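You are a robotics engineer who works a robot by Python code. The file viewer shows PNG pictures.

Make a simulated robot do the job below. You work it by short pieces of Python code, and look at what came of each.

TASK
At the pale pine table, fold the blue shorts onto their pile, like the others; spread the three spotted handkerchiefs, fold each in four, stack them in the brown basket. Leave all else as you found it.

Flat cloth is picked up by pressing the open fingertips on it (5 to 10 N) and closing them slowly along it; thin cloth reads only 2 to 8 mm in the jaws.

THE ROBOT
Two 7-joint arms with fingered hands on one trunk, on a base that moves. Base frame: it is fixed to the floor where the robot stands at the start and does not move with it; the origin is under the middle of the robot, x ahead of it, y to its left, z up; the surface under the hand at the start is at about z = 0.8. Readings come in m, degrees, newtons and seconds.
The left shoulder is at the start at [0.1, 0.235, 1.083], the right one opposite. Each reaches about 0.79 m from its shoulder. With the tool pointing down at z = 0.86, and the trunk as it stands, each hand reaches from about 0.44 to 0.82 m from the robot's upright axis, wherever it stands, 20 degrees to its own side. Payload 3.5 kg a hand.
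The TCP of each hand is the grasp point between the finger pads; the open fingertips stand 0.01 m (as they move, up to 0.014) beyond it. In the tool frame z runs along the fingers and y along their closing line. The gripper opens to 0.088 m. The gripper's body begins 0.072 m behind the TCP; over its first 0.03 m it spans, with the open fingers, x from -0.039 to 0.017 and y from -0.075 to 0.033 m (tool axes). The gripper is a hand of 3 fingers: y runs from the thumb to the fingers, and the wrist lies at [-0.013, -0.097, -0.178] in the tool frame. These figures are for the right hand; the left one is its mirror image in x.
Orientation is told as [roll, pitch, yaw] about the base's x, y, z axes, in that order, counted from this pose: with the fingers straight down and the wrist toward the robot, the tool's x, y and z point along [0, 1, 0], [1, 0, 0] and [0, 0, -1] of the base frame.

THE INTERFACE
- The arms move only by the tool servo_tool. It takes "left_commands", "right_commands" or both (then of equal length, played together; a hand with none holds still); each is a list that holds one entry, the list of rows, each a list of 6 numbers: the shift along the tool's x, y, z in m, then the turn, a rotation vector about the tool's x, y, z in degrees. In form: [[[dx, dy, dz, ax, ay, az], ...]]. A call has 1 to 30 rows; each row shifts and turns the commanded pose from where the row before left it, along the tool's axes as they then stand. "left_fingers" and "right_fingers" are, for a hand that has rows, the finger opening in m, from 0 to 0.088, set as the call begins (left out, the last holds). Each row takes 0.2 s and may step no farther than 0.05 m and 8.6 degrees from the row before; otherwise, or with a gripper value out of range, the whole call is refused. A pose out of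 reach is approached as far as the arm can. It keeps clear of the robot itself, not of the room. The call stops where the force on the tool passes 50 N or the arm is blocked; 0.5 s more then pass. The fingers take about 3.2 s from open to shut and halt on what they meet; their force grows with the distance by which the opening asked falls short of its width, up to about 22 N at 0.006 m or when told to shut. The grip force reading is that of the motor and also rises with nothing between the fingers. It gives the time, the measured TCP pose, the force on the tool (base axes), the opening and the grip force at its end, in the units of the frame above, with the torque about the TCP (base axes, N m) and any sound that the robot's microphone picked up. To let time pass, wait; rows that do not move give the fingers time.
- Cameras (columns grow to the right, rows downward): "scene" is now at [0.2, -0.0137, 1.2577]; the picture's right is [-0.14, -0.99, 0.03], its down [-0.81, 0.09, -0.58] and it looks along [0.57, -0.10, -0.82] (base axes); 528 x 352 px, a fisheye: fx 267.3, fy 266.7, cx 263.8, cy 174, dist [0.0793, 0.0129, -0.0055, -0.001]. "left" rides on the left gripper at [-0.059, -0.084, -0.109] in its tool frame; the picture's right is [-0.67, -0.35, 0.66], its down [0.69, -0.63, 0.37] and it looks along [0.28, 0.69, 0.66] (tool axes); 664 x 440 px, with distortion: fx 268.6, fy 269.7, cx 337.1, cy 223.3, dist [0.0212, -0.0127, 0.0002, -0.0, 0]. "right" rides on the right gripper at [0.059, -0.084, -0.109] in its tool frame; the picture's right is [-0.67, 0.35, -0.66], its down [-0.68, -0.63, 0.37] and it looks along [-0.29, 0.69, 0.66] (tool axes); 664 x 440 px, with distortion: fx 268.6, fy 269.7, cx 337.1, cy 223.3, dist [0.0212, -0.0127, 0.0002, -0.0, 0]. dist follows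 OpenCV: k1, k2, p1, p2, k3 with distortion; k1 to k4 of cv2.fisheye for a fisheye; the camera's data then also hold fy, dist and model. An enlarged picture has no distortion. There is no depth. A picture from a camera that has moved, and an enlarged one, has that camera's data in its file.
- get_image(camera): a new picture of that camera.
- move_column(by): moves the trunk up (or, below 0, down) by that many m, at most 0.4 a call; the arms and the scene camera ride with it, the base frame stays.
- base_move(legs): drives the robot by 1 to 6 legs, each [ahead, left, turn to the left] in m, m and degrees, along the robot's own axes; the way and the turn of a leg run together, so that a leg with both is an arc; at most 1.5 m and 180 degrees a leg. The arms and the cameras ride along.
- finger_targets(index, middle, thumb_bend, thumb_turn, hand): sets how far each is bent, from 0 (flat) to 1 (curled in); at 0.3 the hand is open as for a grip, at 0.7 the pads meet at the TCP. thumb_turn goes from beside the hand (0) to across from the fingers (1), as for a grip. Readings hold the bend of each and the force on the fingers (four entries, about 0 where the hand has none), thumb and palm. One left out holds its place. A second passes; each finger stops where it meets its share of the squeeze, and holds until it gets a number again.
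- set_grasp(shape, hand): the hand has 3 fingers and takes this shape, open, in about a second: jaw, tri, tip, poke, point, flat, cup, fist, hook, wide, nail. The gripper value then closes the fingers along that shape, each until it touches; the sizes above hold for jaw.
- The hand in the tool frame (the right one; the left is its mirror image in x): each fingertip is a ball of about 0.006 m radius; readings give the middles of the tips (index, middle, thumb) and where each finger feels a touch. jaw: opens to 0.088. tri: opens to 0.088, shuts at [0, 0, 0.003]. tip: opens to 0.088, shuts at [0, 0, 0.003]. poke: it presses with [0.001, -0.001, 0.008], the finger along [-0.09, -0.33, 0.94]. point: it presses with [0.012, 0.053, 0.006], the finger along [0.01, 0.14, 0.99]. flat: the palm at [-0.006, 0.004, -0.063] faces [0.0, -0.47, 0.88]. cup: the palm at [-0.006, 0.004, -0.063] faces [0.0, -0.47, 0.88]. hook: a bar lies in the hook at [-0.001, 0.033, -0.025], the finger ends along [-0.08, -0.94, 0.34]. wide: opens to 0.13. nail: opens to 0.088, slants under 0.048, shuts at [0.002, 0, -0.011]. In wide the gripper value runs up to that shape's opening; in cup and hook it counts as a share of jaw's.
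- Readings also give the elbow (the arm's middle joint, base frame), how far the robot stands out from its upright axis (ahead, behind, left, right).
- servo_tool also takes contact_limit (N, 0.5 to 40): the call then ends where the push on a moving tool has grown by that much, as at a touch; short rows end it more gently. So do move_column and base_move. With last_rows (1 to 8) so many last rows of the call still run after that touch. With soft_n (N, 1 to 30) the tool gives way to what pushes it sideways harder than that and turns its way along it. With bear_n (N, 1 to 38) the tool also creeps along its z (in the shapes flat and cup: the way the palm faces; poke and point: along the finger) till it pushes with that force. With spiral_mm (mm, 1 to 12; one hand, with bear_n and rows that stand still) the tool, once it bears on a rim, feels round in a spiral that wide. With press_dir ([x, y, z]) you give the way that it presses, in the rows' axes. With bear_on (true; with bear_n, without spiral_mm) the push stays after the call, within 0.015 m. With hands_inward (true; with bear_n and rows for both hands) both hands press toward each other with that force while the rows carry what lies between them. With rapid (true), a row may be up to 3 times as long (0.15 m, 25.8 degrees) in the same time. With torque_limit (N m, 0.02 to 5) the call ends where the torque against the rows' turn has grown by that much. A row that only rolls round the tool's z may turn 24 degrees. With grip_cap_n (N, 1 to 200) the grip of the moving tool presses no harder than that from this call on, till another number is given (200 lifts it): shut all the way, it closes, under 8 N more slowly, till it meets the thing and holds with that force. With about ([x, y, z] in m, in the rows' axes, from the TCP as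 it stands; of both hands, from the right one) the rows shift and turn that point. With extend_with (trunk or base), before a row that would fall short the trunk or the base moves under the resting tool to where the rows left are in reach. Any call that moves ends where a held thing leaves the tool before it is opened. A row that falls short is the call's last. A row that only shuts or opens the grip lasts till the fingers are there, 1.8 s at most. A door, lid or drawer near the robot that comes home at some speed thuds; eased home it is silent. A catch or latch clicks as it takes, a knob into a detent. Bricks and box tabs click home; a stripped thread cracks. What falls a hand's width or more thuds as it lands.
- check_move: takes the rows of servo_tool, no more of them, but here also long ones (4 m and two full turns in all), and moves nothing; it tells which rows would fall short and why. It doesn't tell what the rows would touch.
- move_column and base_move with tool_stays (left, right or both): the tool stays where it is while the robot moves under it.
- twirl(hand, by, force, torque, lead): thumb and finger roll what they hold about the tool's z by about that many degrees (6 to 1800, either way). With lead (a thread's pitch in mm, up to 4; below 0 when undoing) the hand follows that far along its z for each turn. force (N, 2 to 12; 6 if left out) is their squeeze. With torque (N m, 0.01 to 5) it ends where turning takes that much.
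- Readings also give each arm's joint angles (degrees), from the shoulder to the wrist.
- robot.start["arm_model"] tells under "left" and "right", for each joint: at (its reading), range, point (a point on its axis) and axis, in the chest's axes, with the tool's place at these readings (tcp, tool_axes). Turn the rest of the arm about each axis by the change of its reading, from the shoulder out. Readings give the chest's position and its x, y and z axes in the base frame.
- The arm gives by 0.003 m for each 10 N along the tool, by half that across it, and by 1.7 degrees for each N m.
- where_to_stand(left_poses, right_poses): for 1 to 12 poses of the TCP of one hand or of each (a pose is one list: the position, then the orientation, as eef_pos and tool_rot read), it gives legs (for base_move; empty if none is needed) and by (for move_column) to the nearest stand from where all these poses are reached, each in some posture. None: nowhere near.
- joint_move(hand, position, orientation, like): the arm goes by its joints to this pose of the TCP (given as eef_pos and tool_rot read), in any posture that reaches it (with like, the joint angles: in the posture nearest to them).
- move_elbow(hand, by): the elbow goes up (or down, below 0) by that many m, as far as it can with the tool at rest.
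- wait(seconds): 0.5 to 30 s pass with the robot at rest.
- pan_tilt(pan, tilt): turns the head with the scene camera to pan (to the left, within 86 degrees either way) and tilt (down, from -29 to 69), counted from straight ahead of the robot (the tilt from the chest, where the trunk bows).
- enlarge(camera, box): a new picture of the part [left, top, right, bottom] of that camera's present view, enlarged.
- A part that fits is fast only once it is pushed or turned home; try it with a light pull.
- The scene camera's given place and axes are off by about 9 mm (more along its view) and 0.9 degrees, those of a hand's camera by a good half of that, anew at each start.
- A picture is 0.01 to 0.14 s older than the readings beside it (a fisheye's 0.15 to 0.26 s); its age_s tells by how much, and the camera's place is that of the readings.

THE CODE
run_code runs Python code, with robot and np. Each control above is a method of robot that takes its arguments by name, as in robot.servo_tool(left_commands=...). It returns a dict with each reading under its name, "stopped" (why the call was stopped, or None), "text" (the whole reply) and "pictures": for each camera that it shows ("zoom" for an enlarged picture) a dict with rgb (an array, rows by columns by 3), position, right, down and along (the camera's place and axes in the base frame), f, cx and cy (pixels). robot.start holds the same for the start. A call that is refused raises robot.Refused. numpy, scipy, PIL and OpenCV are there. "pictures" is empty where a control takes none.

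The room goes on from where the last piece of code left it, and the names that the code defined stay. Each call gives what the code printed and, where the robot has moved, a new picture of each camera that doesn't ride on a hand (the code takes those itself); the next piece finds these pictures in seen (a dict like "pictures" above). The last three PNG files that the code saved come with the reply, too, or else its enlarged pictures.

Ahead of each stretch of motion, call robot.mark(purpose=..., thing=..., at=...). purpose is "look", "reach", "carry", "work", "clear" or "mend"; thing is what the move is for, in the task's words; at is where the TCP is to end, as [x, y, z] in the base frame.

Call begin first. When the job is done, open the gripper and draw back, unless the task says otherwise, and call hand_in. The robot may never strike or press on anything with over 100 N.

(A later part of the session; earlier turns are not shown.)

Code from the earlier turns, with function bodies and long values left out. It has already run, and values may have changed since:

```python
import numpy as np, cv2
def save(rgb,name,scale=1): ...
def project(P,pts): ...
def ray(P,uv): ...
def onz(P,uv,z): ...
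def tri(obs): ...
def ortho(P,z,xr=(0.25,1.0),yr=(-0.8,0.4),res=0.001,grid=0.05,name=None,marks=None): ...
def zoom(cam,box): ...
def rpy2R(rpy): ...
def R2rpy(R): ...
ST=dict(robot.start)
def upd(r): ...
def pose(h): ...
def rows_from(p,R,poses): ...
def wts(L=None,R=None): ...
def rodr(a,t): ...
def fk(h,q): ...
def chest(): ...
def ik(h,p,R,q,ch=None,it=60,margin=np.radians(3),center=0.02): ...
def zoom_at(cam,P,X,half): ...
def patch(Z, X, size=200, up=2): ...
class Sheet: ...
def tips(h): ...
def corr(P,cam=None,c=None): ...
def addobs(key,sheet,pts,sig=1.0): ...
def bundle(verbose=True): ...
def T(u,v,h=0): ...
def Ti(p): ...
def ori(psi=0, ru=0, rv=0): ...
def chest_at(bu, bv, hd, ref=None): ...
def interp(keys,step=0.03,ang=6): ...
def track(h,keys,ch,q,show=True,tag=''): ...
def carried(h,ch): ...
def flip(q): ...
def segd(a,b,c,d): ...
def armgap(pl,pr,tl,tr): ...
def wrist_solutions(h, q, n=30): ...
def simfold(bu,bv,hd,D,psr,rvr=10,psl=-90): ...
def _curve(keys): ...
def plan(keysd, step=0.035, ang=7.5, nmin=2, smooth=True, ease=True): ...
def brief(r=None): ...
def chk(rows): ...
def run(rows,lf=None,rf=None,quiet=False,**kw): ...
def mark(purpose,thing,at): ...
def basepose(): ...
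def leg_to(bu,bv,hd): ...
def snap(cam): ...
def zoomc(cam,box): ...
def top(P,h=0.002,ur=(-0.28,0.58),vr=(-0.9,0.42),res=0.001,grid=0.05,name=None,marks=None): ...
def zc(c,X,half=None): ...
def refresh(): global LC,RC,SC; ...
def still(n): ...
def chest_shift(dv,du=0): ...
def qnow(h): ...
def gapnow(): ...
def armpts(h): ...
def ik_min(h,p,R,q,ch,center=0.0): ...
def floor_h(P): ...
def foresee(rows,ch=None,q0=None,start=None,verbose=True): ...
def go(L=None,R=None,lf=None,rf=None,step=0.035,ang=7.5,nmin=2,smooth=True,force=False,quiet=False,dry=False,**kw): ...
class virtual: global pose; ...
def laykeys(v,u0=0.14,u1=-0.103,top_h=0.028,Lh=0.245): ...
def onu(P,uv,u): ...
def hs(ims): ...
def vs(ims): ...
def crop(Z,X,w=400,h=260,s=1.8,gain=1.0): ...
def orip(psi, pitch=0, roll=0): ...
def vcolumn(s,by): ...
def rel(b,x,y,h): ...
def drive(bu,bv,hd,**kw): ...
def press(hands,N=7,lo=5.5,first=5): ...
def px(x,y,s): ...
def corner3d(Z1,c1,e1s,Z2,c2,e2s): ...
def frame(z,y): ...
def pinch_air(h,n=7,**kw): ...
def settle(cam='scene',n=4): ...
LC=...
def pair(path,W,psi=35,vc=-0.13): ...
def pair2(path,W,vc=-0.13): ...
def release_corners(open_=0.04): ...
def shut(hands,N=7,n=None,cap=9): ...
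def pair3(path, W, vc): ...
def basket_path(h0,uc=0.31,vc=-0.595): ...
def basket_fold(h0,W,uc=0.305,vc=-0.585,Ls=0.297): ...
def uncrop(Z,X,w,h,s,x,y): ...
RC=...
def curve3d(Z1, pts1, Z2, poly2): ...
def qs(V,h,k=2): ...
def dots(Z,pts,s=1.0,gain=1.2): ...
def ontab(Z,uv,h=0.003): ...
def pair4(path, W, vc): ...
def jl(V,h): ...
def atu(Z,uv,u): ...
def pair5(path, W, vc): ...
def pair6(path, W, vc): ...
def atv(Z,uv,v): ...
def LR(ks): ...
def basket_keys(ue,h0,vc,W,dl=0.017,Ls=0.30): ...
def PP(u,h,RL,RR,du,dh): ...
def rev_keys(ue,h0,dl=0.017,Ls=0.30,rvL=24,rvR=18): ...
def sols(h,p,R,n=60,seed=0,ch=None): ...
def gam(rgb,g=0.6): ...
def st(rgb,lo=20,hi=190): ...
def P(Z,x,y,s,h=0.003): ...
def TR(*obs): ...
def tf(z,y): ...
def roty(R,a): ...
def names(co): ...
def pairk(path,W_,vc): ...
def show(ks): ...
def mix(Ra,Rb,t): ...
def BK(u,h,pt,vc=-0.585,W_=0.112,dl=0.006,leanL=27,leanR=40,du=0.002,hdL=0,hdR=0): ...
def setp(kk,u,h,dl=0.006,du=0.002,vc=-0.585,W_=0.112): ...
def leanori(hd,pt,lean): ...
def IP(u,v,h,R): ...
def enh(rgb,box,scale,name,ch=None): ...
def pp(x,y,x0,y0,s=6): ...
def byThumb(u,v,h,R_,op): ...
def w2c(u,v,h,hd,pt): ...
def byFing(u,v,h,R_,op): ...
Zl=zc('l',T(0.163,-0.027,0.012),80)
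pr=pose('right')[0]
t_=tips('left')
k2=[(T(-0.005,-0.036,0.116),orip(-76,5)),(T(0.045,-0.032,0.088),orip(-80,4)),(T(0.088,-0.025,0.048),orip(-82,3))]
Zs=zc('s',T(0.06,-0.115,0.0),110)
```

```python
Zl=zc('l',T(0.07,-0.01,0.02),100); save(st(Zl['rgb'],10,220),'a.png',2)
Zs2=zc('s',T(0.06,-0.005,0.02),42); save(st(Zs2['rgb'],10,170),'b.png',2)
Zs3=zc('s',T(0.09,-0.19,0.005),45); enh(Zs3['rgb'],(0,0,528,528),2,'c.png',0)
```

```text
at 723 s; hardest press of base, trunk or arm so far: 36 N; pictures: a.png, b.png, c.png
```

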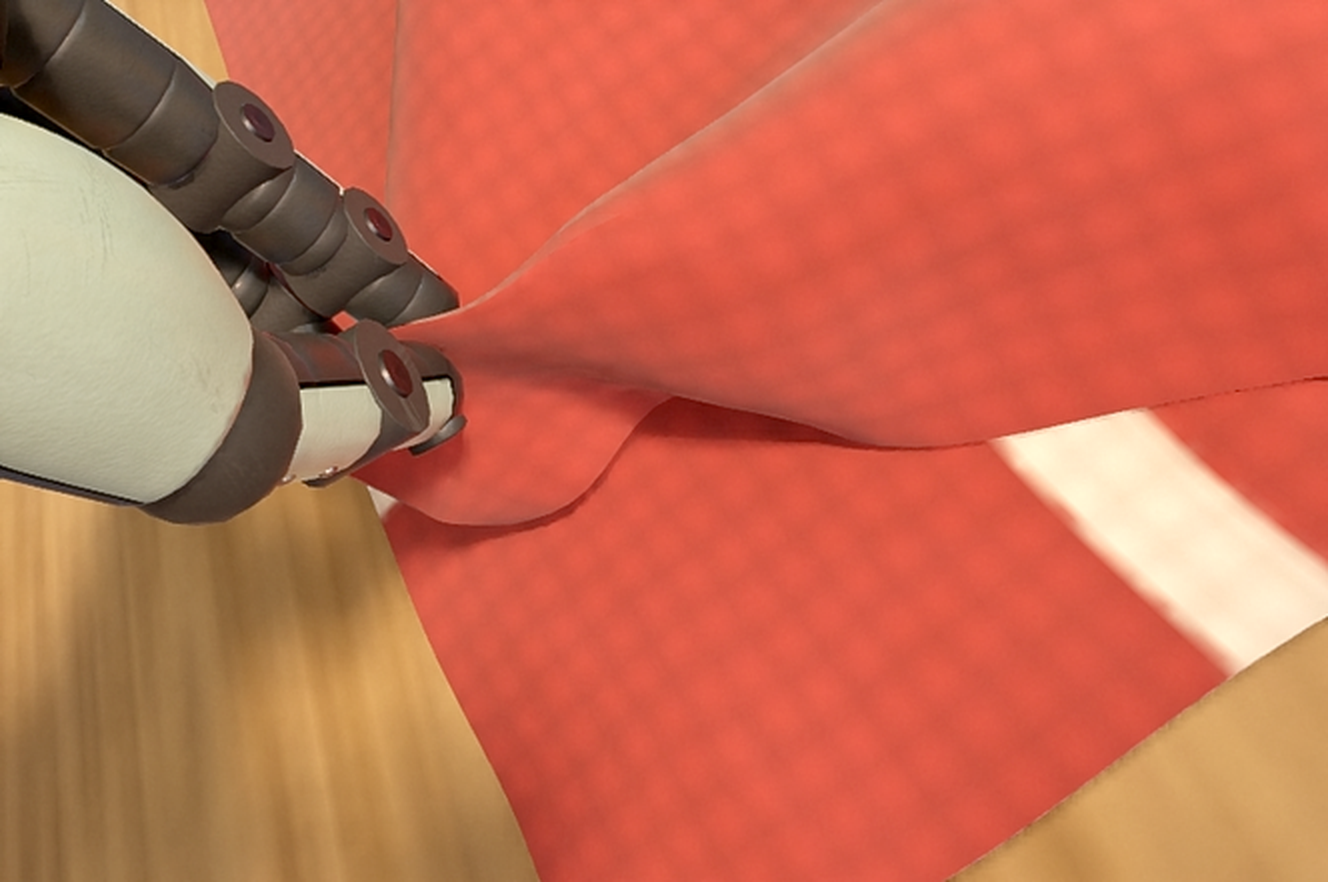

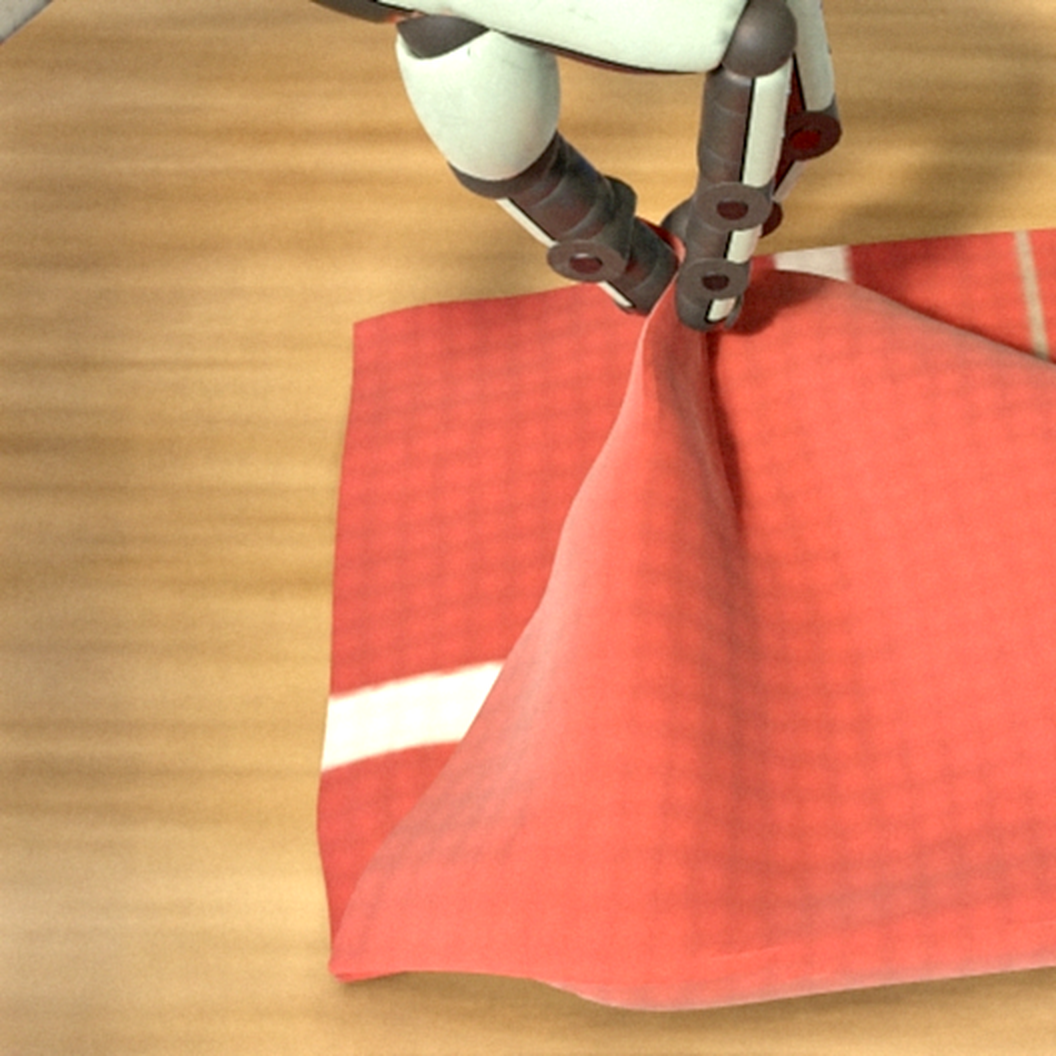

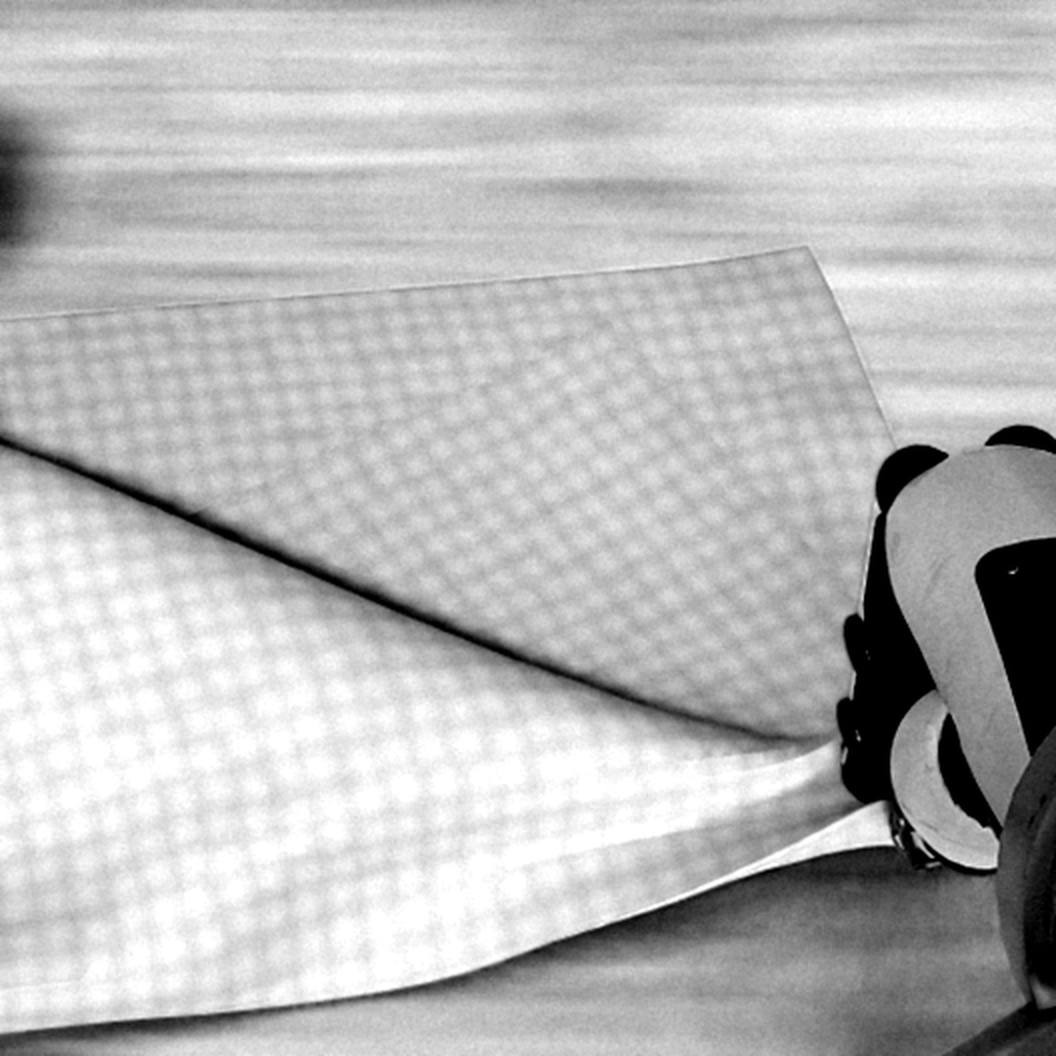

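```python
k2=[(T(0.097,-0.017,0.063),orip(-82,-24))]
go(L=k2,step=0.012,ang=6,quiet=False)
Zl=zc('l',T(0.08,-0.005,0.03),100); save(st(Zl['rgb'],10,220),'a.png',2)
Zs2=zc('s',T(0.06,-0.005,0.02),42); save(st(Zs2['rgb'],10,170),'b.png',2)
```

```text
l uvh [ 0.0971 -0.0171  0.0633] rpy [  0.2  24.  -82.2] F [-1.4, -0.8, -0.4] open 0.0 grip 8.6 ff [0.1, 0.1, 0.0, 0.0, 0.0, 0.0] q [ 127   37 -133   76  -43   54  112]
r uvh [ 0.0227 -0.2554  0.0186] rpy [  0.  -14.8   0.1] F [-0.7, -0.3, -0.3] open 0.0 grip 8.9 ff [0.1, 0.0, 0.1, 0.0, 0.0, 0.0] q [ 100   56 -107  130   48  -92  145]
t 725.3 base [0.0849, -0.1345, -7.1] chest [0.1317, -0.1408, 1.0794]
   left joints allow a turn about the tool's z of : [50.0, -30.0]
   hardest press of base, trunk or arm so far : 36 N
   stops so far : 2
at 725 s; hardest press of base, trunk or arm so far: 36 N; pictures: scene, a.png, b.png
```

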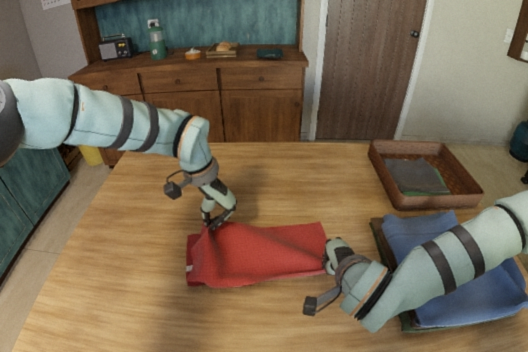

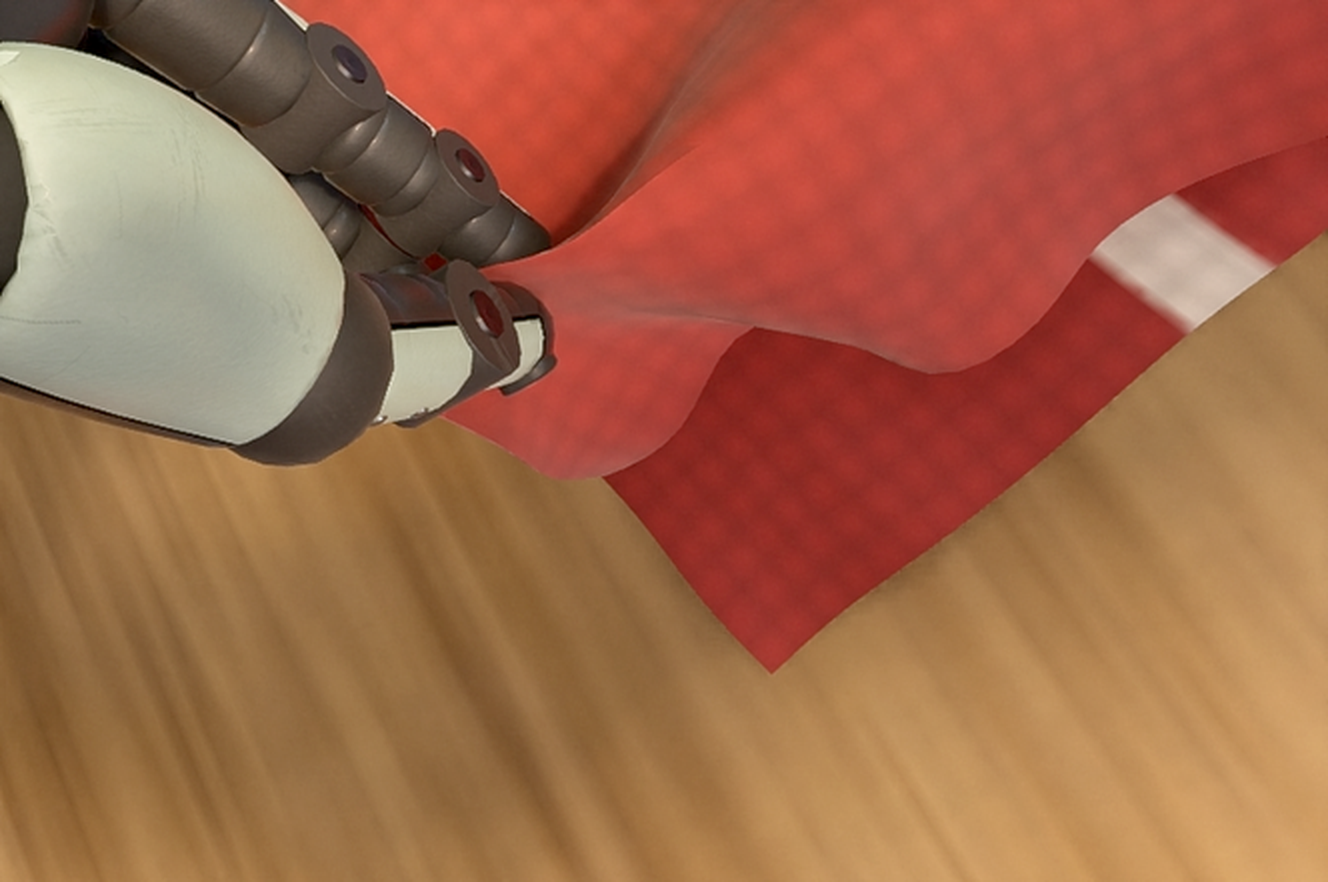

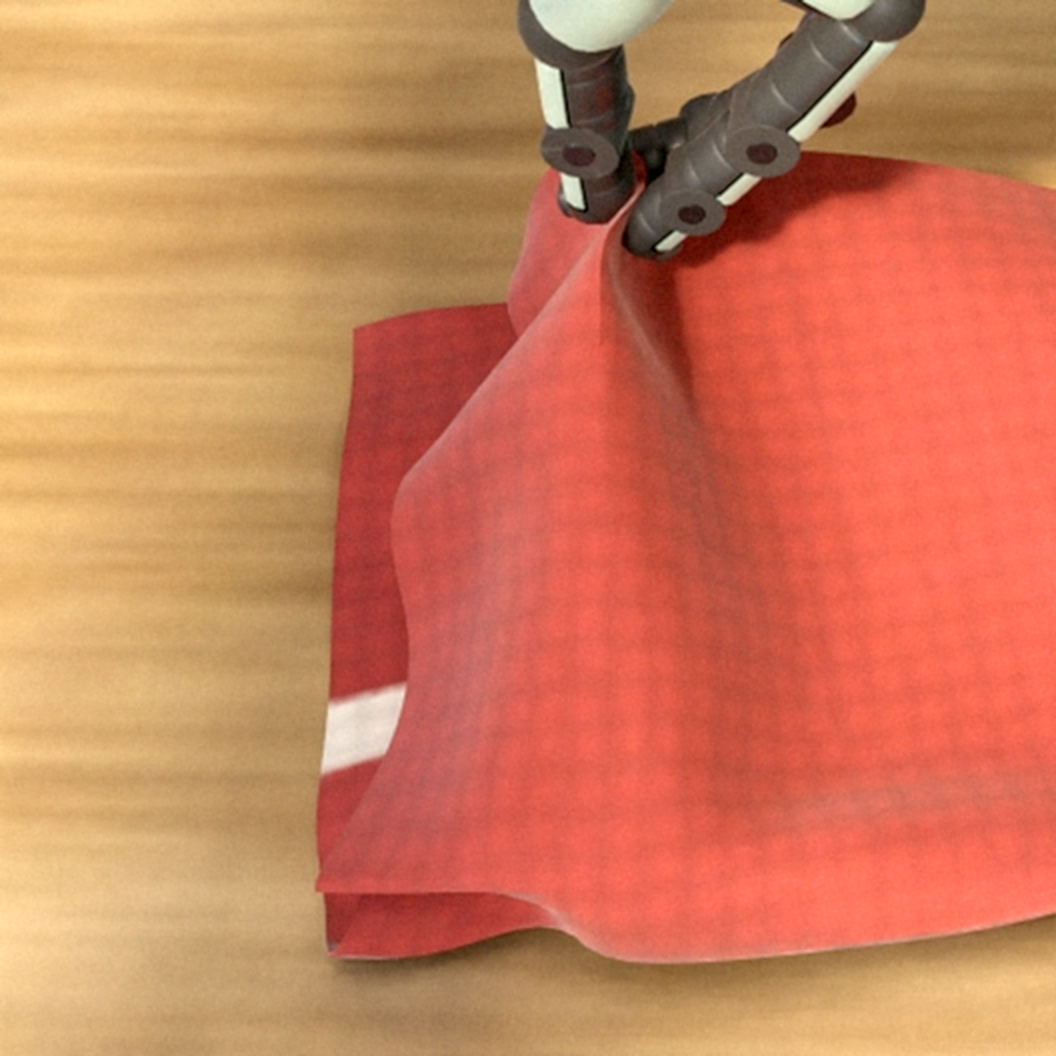

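```python
k2=[(T(0.102,-0.024,0.042),orip(-82,-24)),(T(0.105,-0.03,0.026),orip(-82,-20)),(T(0.106,-0.017,0.0185),orip(-82,-10))]
go(L=k2,step=0.012,ang=6,quiet=True)
Zl=zc('l',T(0.08,0.005,0.01),110); save(st(Zl['rgb'],10,220),'a.png',2)
Zs=zc('s',T(0.06,-0.115,0.0),110)
top(Zs,h=0.003,ur=(-0.08,0.22),vr=(-0.35,0.09),res=0.0005,name='b.png')
```

```text
at 729 s; hardest press of base, trunk or arm so far: 36 N; pictures: scene, a.png, b.png
```

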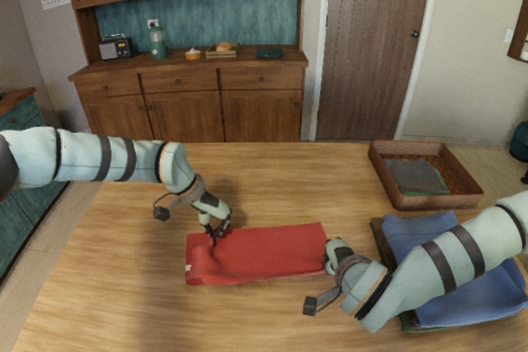

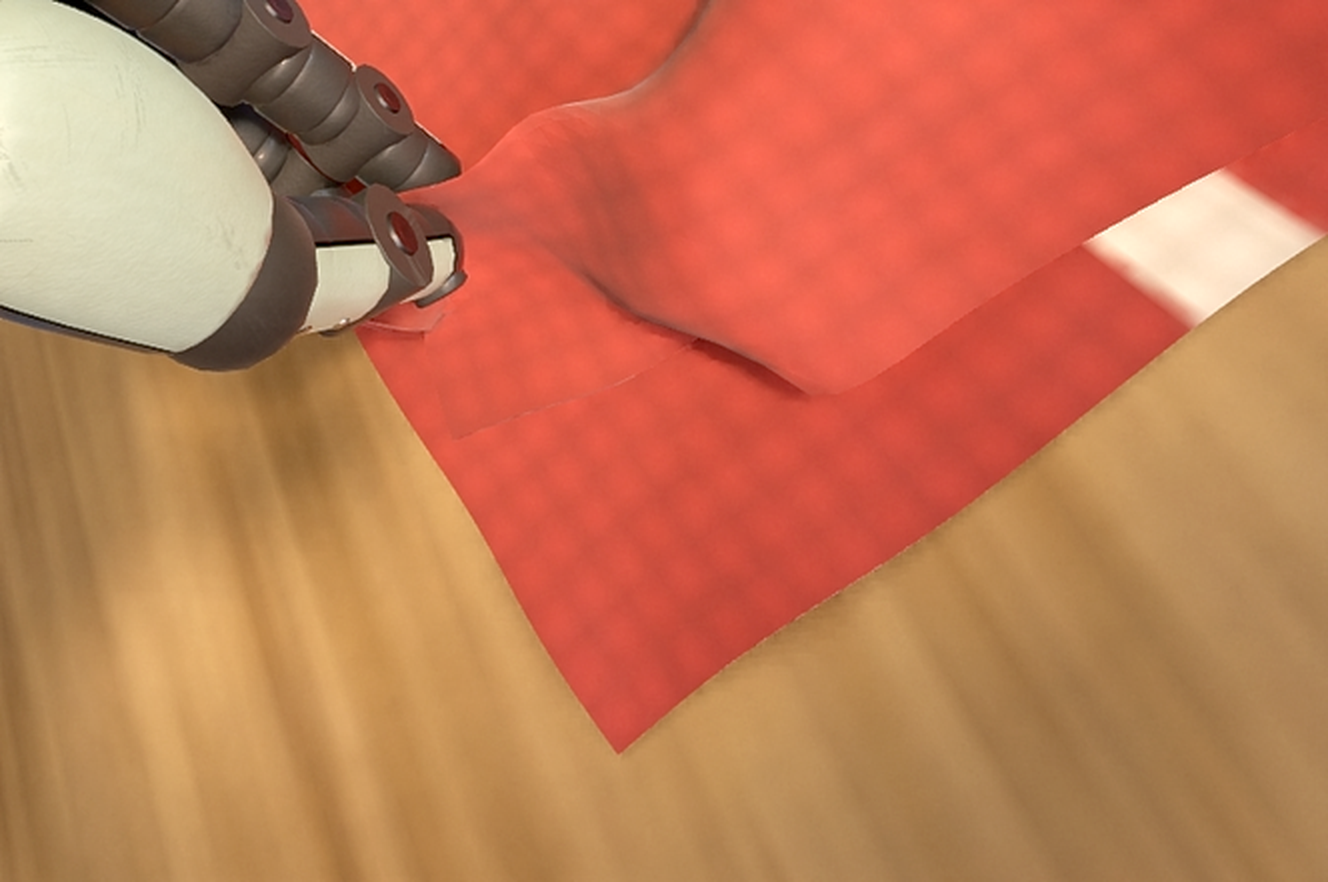

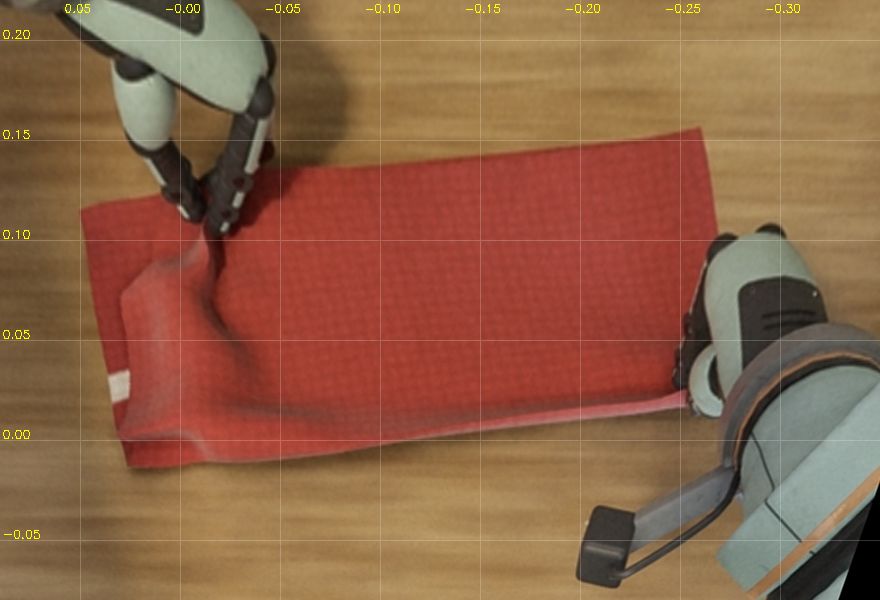

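```python
print('top corner',P(Zl,455,437,2,0.003),'bottom',P(Zl,620,753,2,0.001))
go(L=[(T(0.106,-0.016,0.0155),orip(-82,1.0))],step=0.012,ang=6,quiet=True)
press(('left',),5,lo=3.5,first=4)
rows=[[0,-0.0024,0,0,0,0]]*8+[[0]*6]
r=robot.servo_tool(left_commands=[rows],left_fingers=0.04,bear_n=5)
ST.update({k:v for k,v in r.items() if k not in('pictures','text')})
brief(); print(np.round([Ti(t) for t in tips('left')],4))
Zl=zc('l',T(0.08,0.015,0.005),120); save(st(Zl['rgb'],10,220),'a.png',2)
Zs=zc('s',T(0.06,-0.115,0.0),110)
top(Zs,h=0.003,ur=(-0.08,0.22),vr=(-0.35,0.09),res=0.0005,name='b.png')
```

```text
top corner [0.1189 0.0082 0.003 ] bottom [0.1156 0.0501 0.001 ]
pressed [('left', 5.9, 0.0124)]
l uvh [0.1036 0.0024 0.0114] rpy [  0.1  -1.  -82.2] F [2.0, -3.0, 7.0] open 0.0274 grip 0.6 ff [0.0, 0.0, 0.1, 0.0, 0.1, 0.0] q [ 104   54 -111   78  -39   44   95]
r uvh [ 0.0223 -0.2554  0.019 ] rpy [  0.  -14.8   0.1] F [-0.1, 1.6, 0.2] open 0.0 grip 8.9 ff [0.0, 0.1, 0.0, 0.0, 0.0, 0.0] q [ 100   56 -107  129   48  -92  145]
t 732.8 base [0.0849, -0.1345, -7.1] chest [0.1307, -0.1407, 1.0797]
[[ 0.1016 -0.0187  0.0084]
 [ 0.1149 -0.0163  0.0081]
 [ 0.1004  0.0166  0.0085]]
at 733 s; hardest press of base, trunk or arm so far: 36 N; pictures: scene, a.png, b.png
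```

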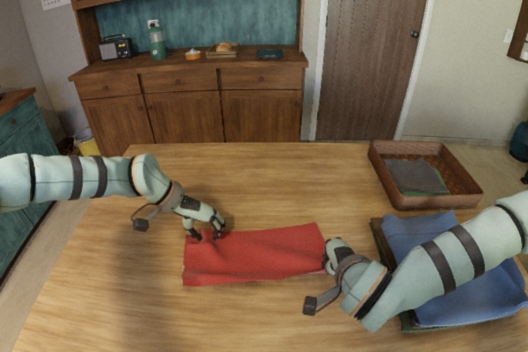

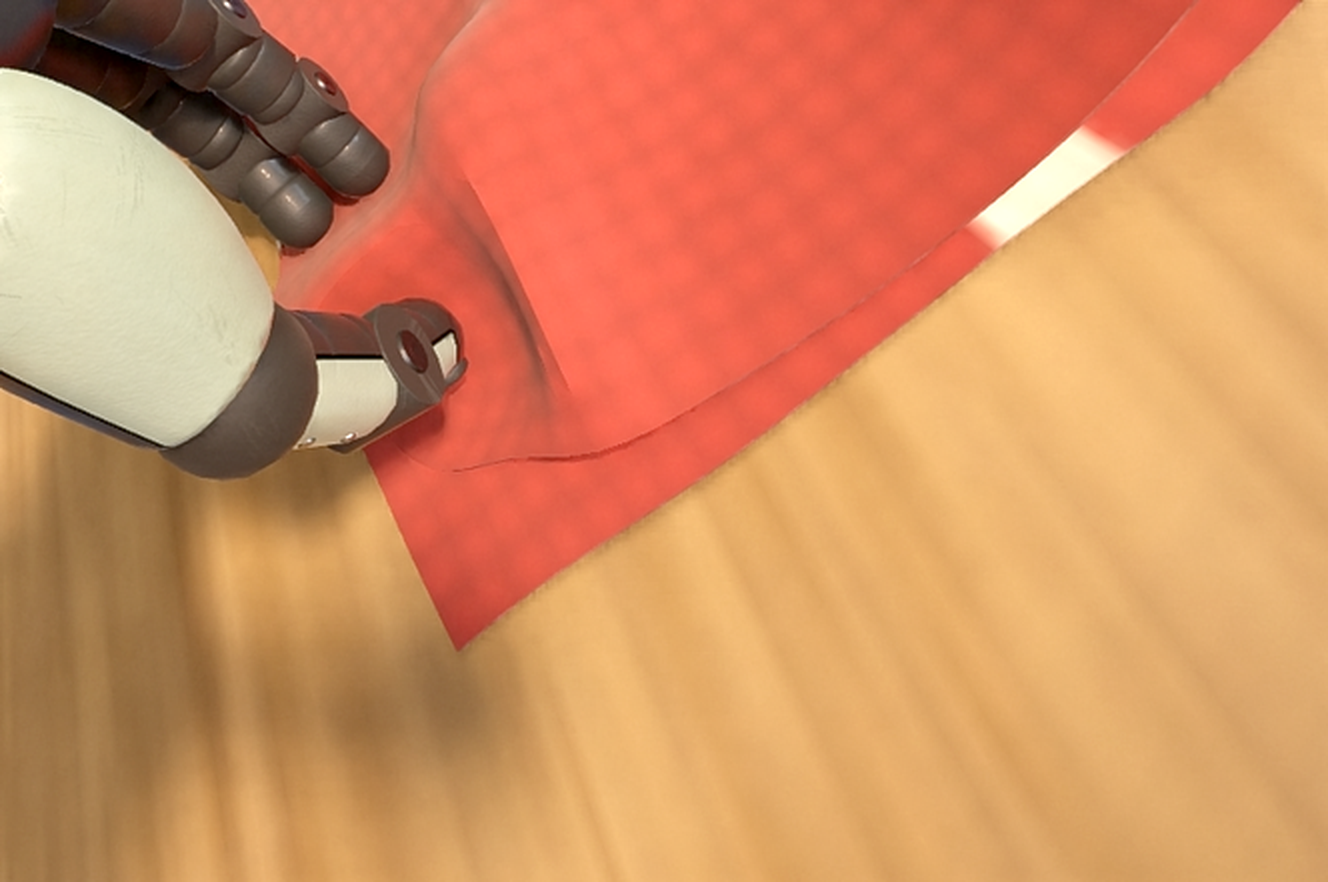

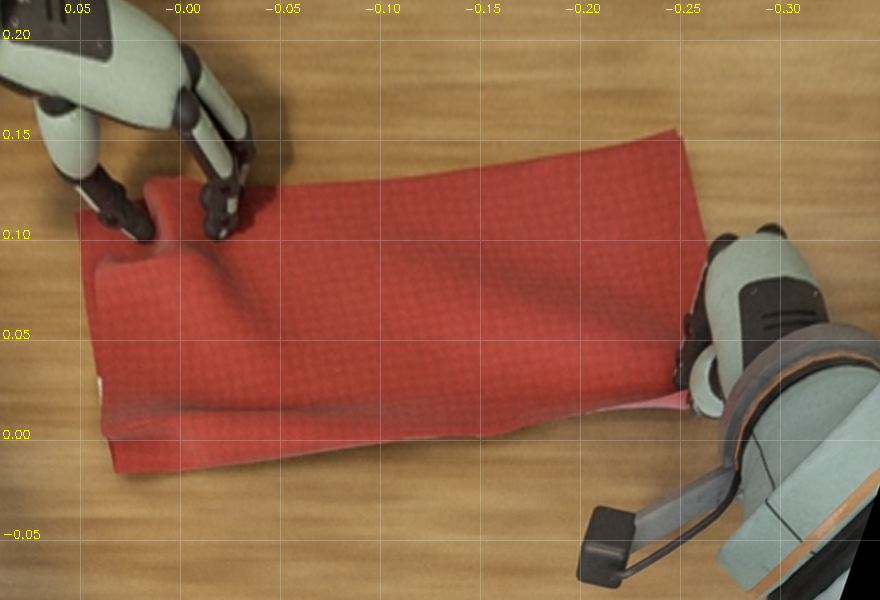

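```python
op=0.028
k2=[byThumb(0.1005,0.018,0.0092,orip(-82,12),op),byThumb(0.101,0.027,0.0094,orip(-82,24),op),byThumb(0.102,0.039,0.0098,orip(-82,29),op),byThumb(0.10,0.06,0.02,orip(-82,31),op),byThumb(0.095,0.085,0.035,orip(-80,32),op)]
mark('mend','red handkerchief',k2[-1][0])
go(L=k2,lf=0.028,step=0.012,ang=6,nmin=1)
refresh()
Zl=zc('l',T(0.06,0.025,0.005),95); save(st(Zl['rgb'],10,220),'a.png',2)
Zs=zc('s',T(0.06,-0.115,0.0),110)
top(Zs,h=0.003,ur=(-0.08,0.22),vr=(-0.35,0.09),res=0.0005,name='b.png')
```

```text
l uvh [0.0973 0.0713 0.0457] rpy [  0.1 -32.2 -79.8] F [0.2, -0.4, 0.9] open 0.0295 grip 0.1 ff [0.1, 0.0, 0.0, 0.1, 0.0, 0.0] q [ 77  69 -83  76 -21  60  60]
r uvh [ 0.0226 -0.2546  0.019 ] rpy [  0.  -14.8   0.1] F [-0.3, 1.2, 0.3] open 0.0 grip 8.9 ff [0.1, 0.0, 0.1, 0.0, 0.0, 0.0] q [ 100   56 -107  129   48  -92  145]
t 737.6 base [0.0849, -0.1345, -7.1] chest [0.1315, -0.1397, 1.0796]
   left joints allow a turn about the tool's z of : [360.0, -200.0]
   hardest press of base, trunk or arm so far : 36 N
   stops so far : 2
at 738 s; hardest press of base, trunk or arm so far: 36 N; pictures: scene, a.png, b.png
```

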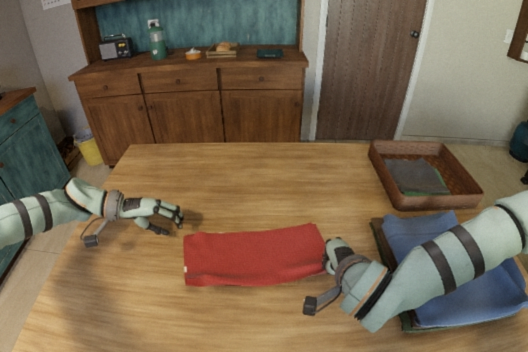

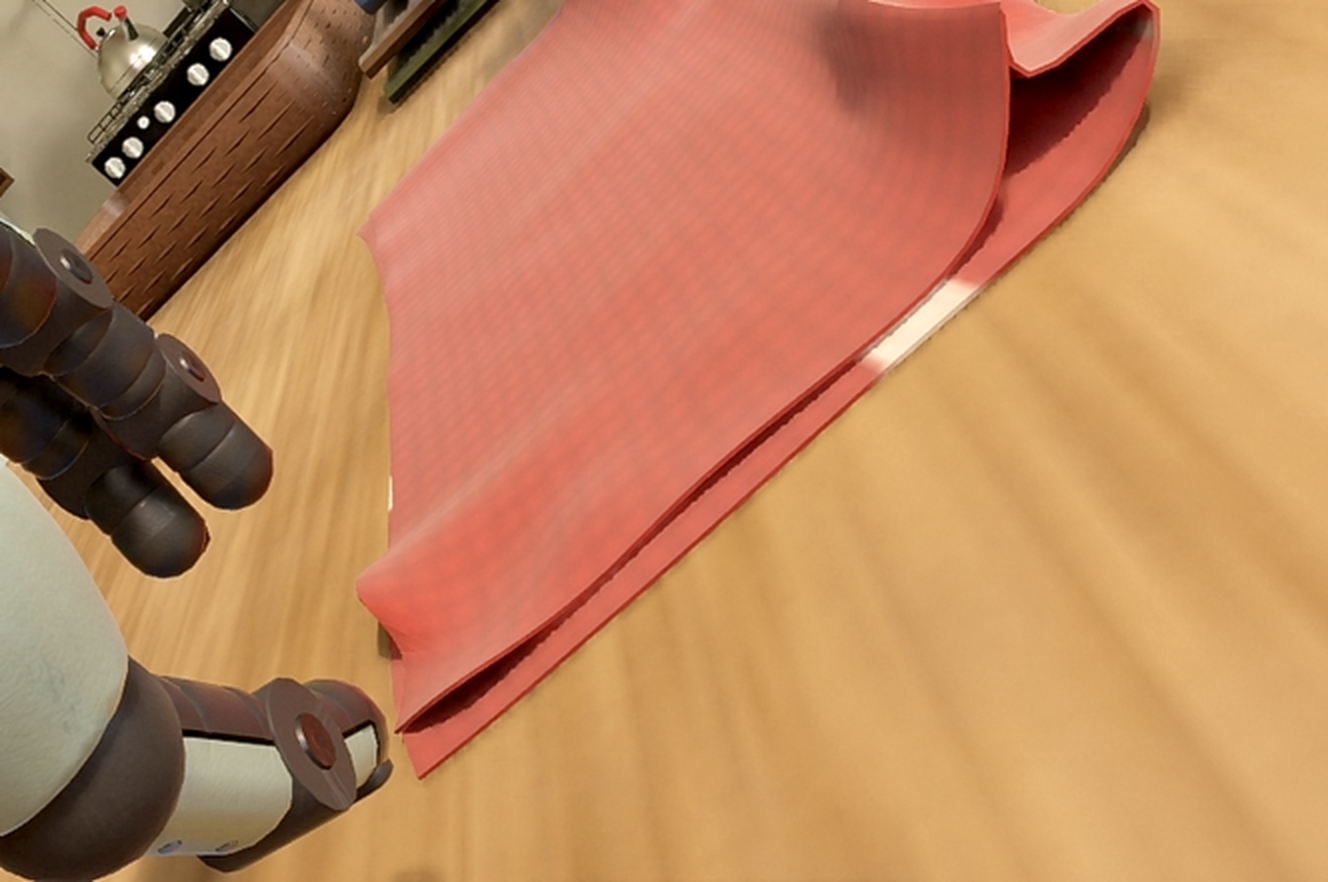

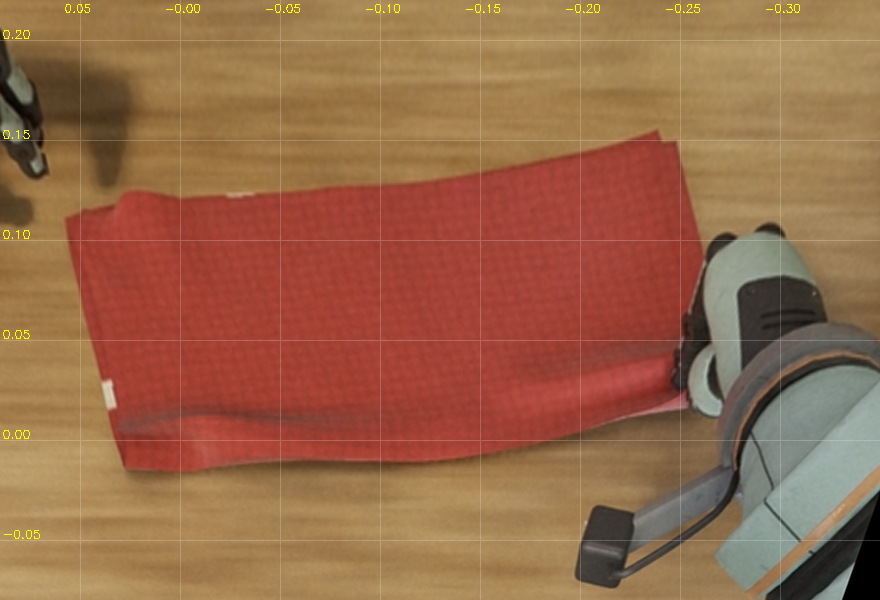

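```python
mark('clear','red handkerchief',T(0.012,-0.255,0.045))
go(R=[(T(0.016,-0.255,0.019),orip(0,13))],rf=0.036,nmin=5,quiet=True)
kr=[(T(0.006,-0.252,0.045),orip(4,11)),(T(-0.005,-0.16,0.075),orip(12,8)),(T(-0.012,-0.06,0.07),orip(16,5))]
mark('reach','red handkerchief',kr[-1][0])
go(R=kr,step=0.03)
refresh()
Zl=zc('l',T(0.0,0.02,0.012),45); save(st(Zl['rgb'],10,220),'a.png',2)
Zr=zc('r',T(-0.002,0.01,0.012),70); save(st(Zr['rgb'],10,220),'c.png',2)
Zs=zc('s',T(0.06,-0.115,0.0),110)
top(Zs,h=0.003,ur=(-0.08,0.22),vr=(-0.35,0.09),res=0.0005,name='b.png')
```

```text
l uvh [0.0977 0.0713 0.0448] rpy [  0.1 -32.2 -79.8] F [1.4, 0.7, 1.9] open 0.0295 grip 0.0 ff [0.0, 0.0, 0.0, 0.0, 0.1, 0.1] q [ 77  68 -83  76 -21  60  60]
r uvh [-0.0121 -0.061   0.0697] rpy [-0.  -4.8 16. ] F [-1.0, 1.4, -0.1] open 0.0356 grip 0.1 ff [0.0, 0.0, 0.0, 0.0, 0.1, 0.0] q [115  31 -97 114  74 -84 130]
t 742.2 base [0.0849, -0.1345, -7.1] chest [0.1319, -0.139, 1.0791]
   right joints allow a turn about the tool's z of : [40.0, -50.0]
   hardest press of base, trunk or arm so far : 36 N
   stops so far : 2
at 742 s; hardest press of base, trunk or arm so far: 36 N; pictures: scene, a.png, c.png, b.png
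```

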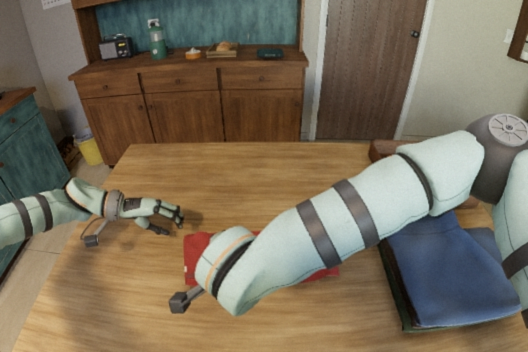

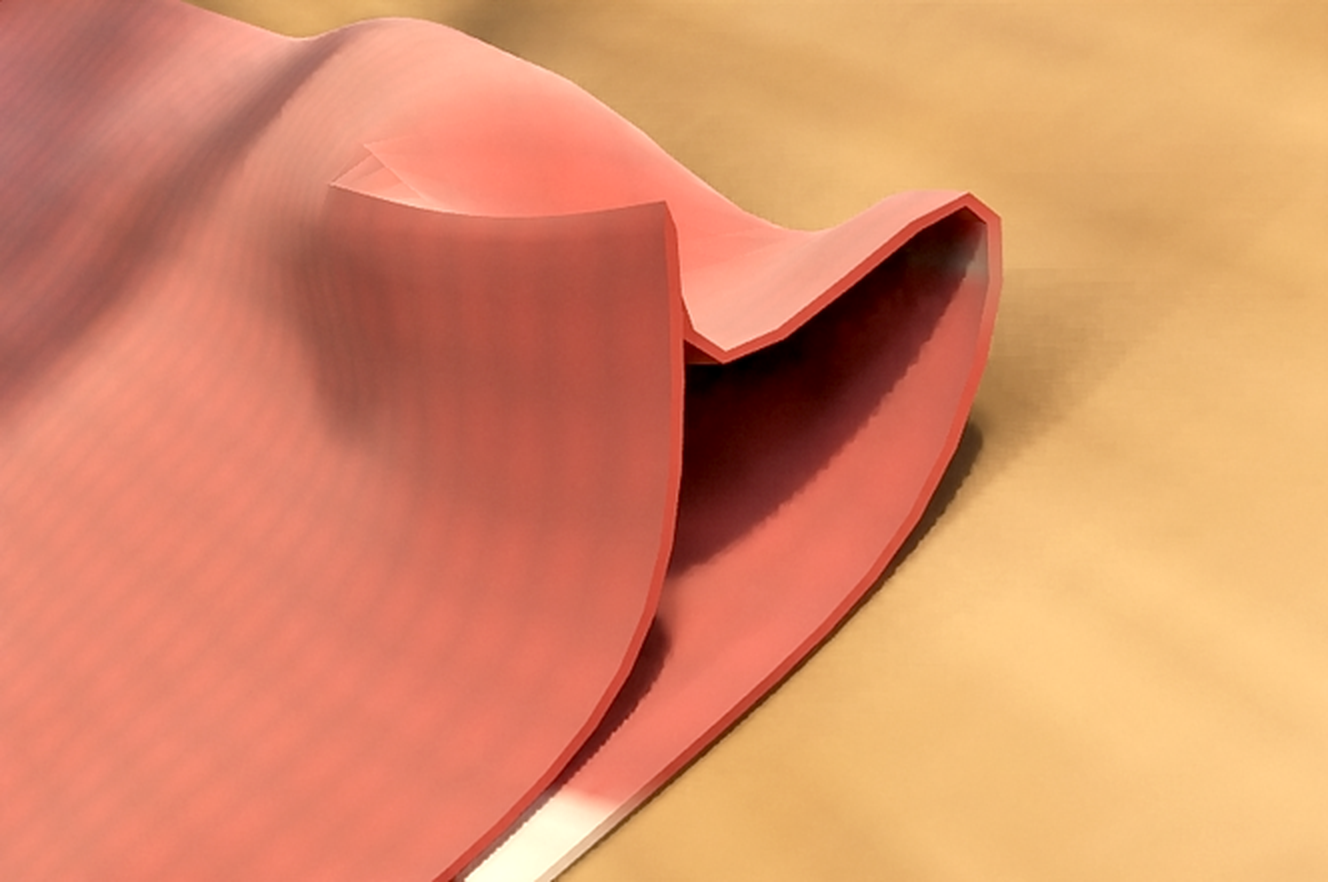

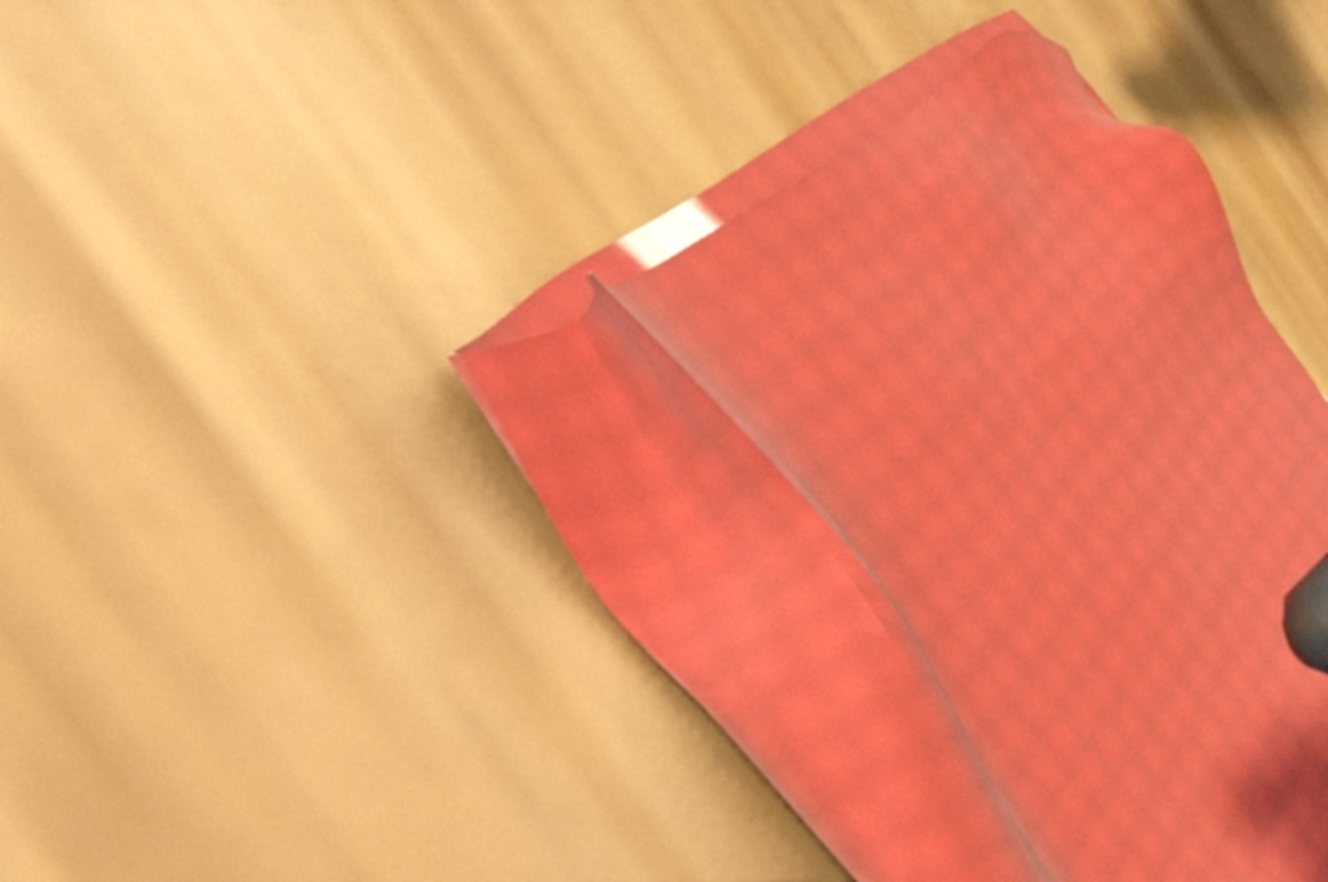

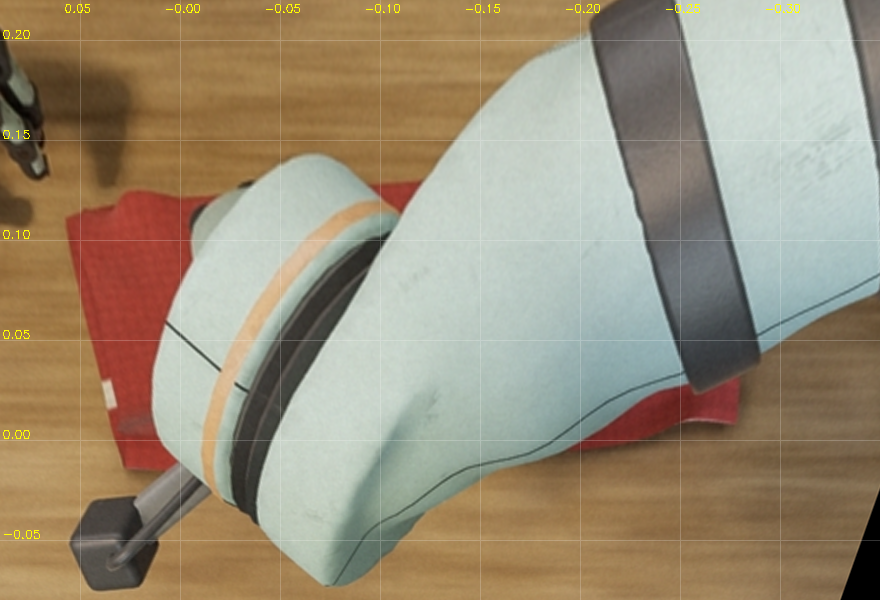

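```python
print('crest1',TR((Zl,px(985,203,2)),(Zr,px(450,355,2))))
print('crest2',TR((Zl,px(667,203,2)),(Zr,px(590,273,2))))
print('valley',TR((Zl,px(724,355,2)),(Zr,px(580,320,2))))
print('merge',TR((Zl,px(332,184,2)),(Zr,px(885,637,2))))
print('bottom corner',P(Zr,1015,11,2,0.001),P(Zr,450,355,2,0.012))
```

```text
crest1 (array([-0.0186,  0.0253,  0.0143]), [[2.9, -0.6], [1.4, -0.2]])
crest2 (array([-0.0075,  0.0249,  0.026 ]), [[1.7, -0.3], [0.8, -0.2]])
valley (array([-0.0047,  0.0242,  0.0162]), [[0.9, -0.1], [0.4, -0.1]])
merge (array([ 0.0003, -0.0231,  0.023 ]), [[10.6, -1.1], [6.2, -2.2]])
bottom corner [0.1134 0.0588 0.001 ] [-0.0174  0.0263  0.012 ]
at 742 s; hardest press of base, trunk or arm so far: 36 N; pictures: none, as the robot has not moved
```

```python
kr=[(T(-0.009,-0.008,0.045),orip(15,4)),(T(-0.007,0.005,0.028),orip(14,3)),(T(-0.007,0.005,0.0155),orip(14,3))]
mark('reach','red handkerchief',kr[-1][0])
go(R=kr,rf=0.036,step=0.02)
press(('right',),5,lo=3.5,first=4)
print(np.round([Ti(t) for t in tips('right')],4))
shut(('right',),6,cap=9)
Zl=zc('l',T(0.01,0.015,0.012),65); save(st(Zl['rgb'],10,220),'a.png',1.5)
Zr=zc('r',T(-0.005,0.008,0.012),80); save(st(Zr['rgb'],10,220),'c.png',1.5)
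```

```text
l uvh [0.0977 0.0711 0.0449] rpy [  0.1 -32.2 -79.8] F [1.8, 0.5, 2.4] open 0.0295 grip 0.1 ff [0.0, 0.1, 0.1, 0.0, 0.0, 0.0] q [ 78  69 -83  76 -21  60  60]
r uvh [-0.0074  0.005   0.015 ] rpy [-0.1 -3.  14.4] F [-0.4, 0.1, 1.8] open 0.0356 grip 0.2 ff [0.0, 0.1, 0.1, 0.1, 0.1, 0.0] q [111  15 -98  96  74 -82 129]
t 743.9 base [0.0849, -0.1345, -7.1] chest [0.1325, -0.1387, 1.0782]
   right joints allow a turn about the tool's z of : [40.0, -50.0]
   hardest press of base, trunk or arm so far : 36 N
   stops so far : 2
pressed [('right', 5.4, 0.0123)]
[[ 0.0146  0.0162  0.0107]
 [ 0.0183  0.0016  0.0099]
 [-0.0315 -0.0002  0.0087]]
right grip 9.4 F [-1.7, 0.6, 5.3] tip gap 0.0127 [0.0152 0.0157] [[0.005, 0.0031, 0.0043], [-0.011, -0.0001, 0.0024], [0.0001, -0.0112, 0.0025]] None
at 750 s; hardest press of base, trunk or arm so far: 36 N; pictures: scene, a.png, c.png
```

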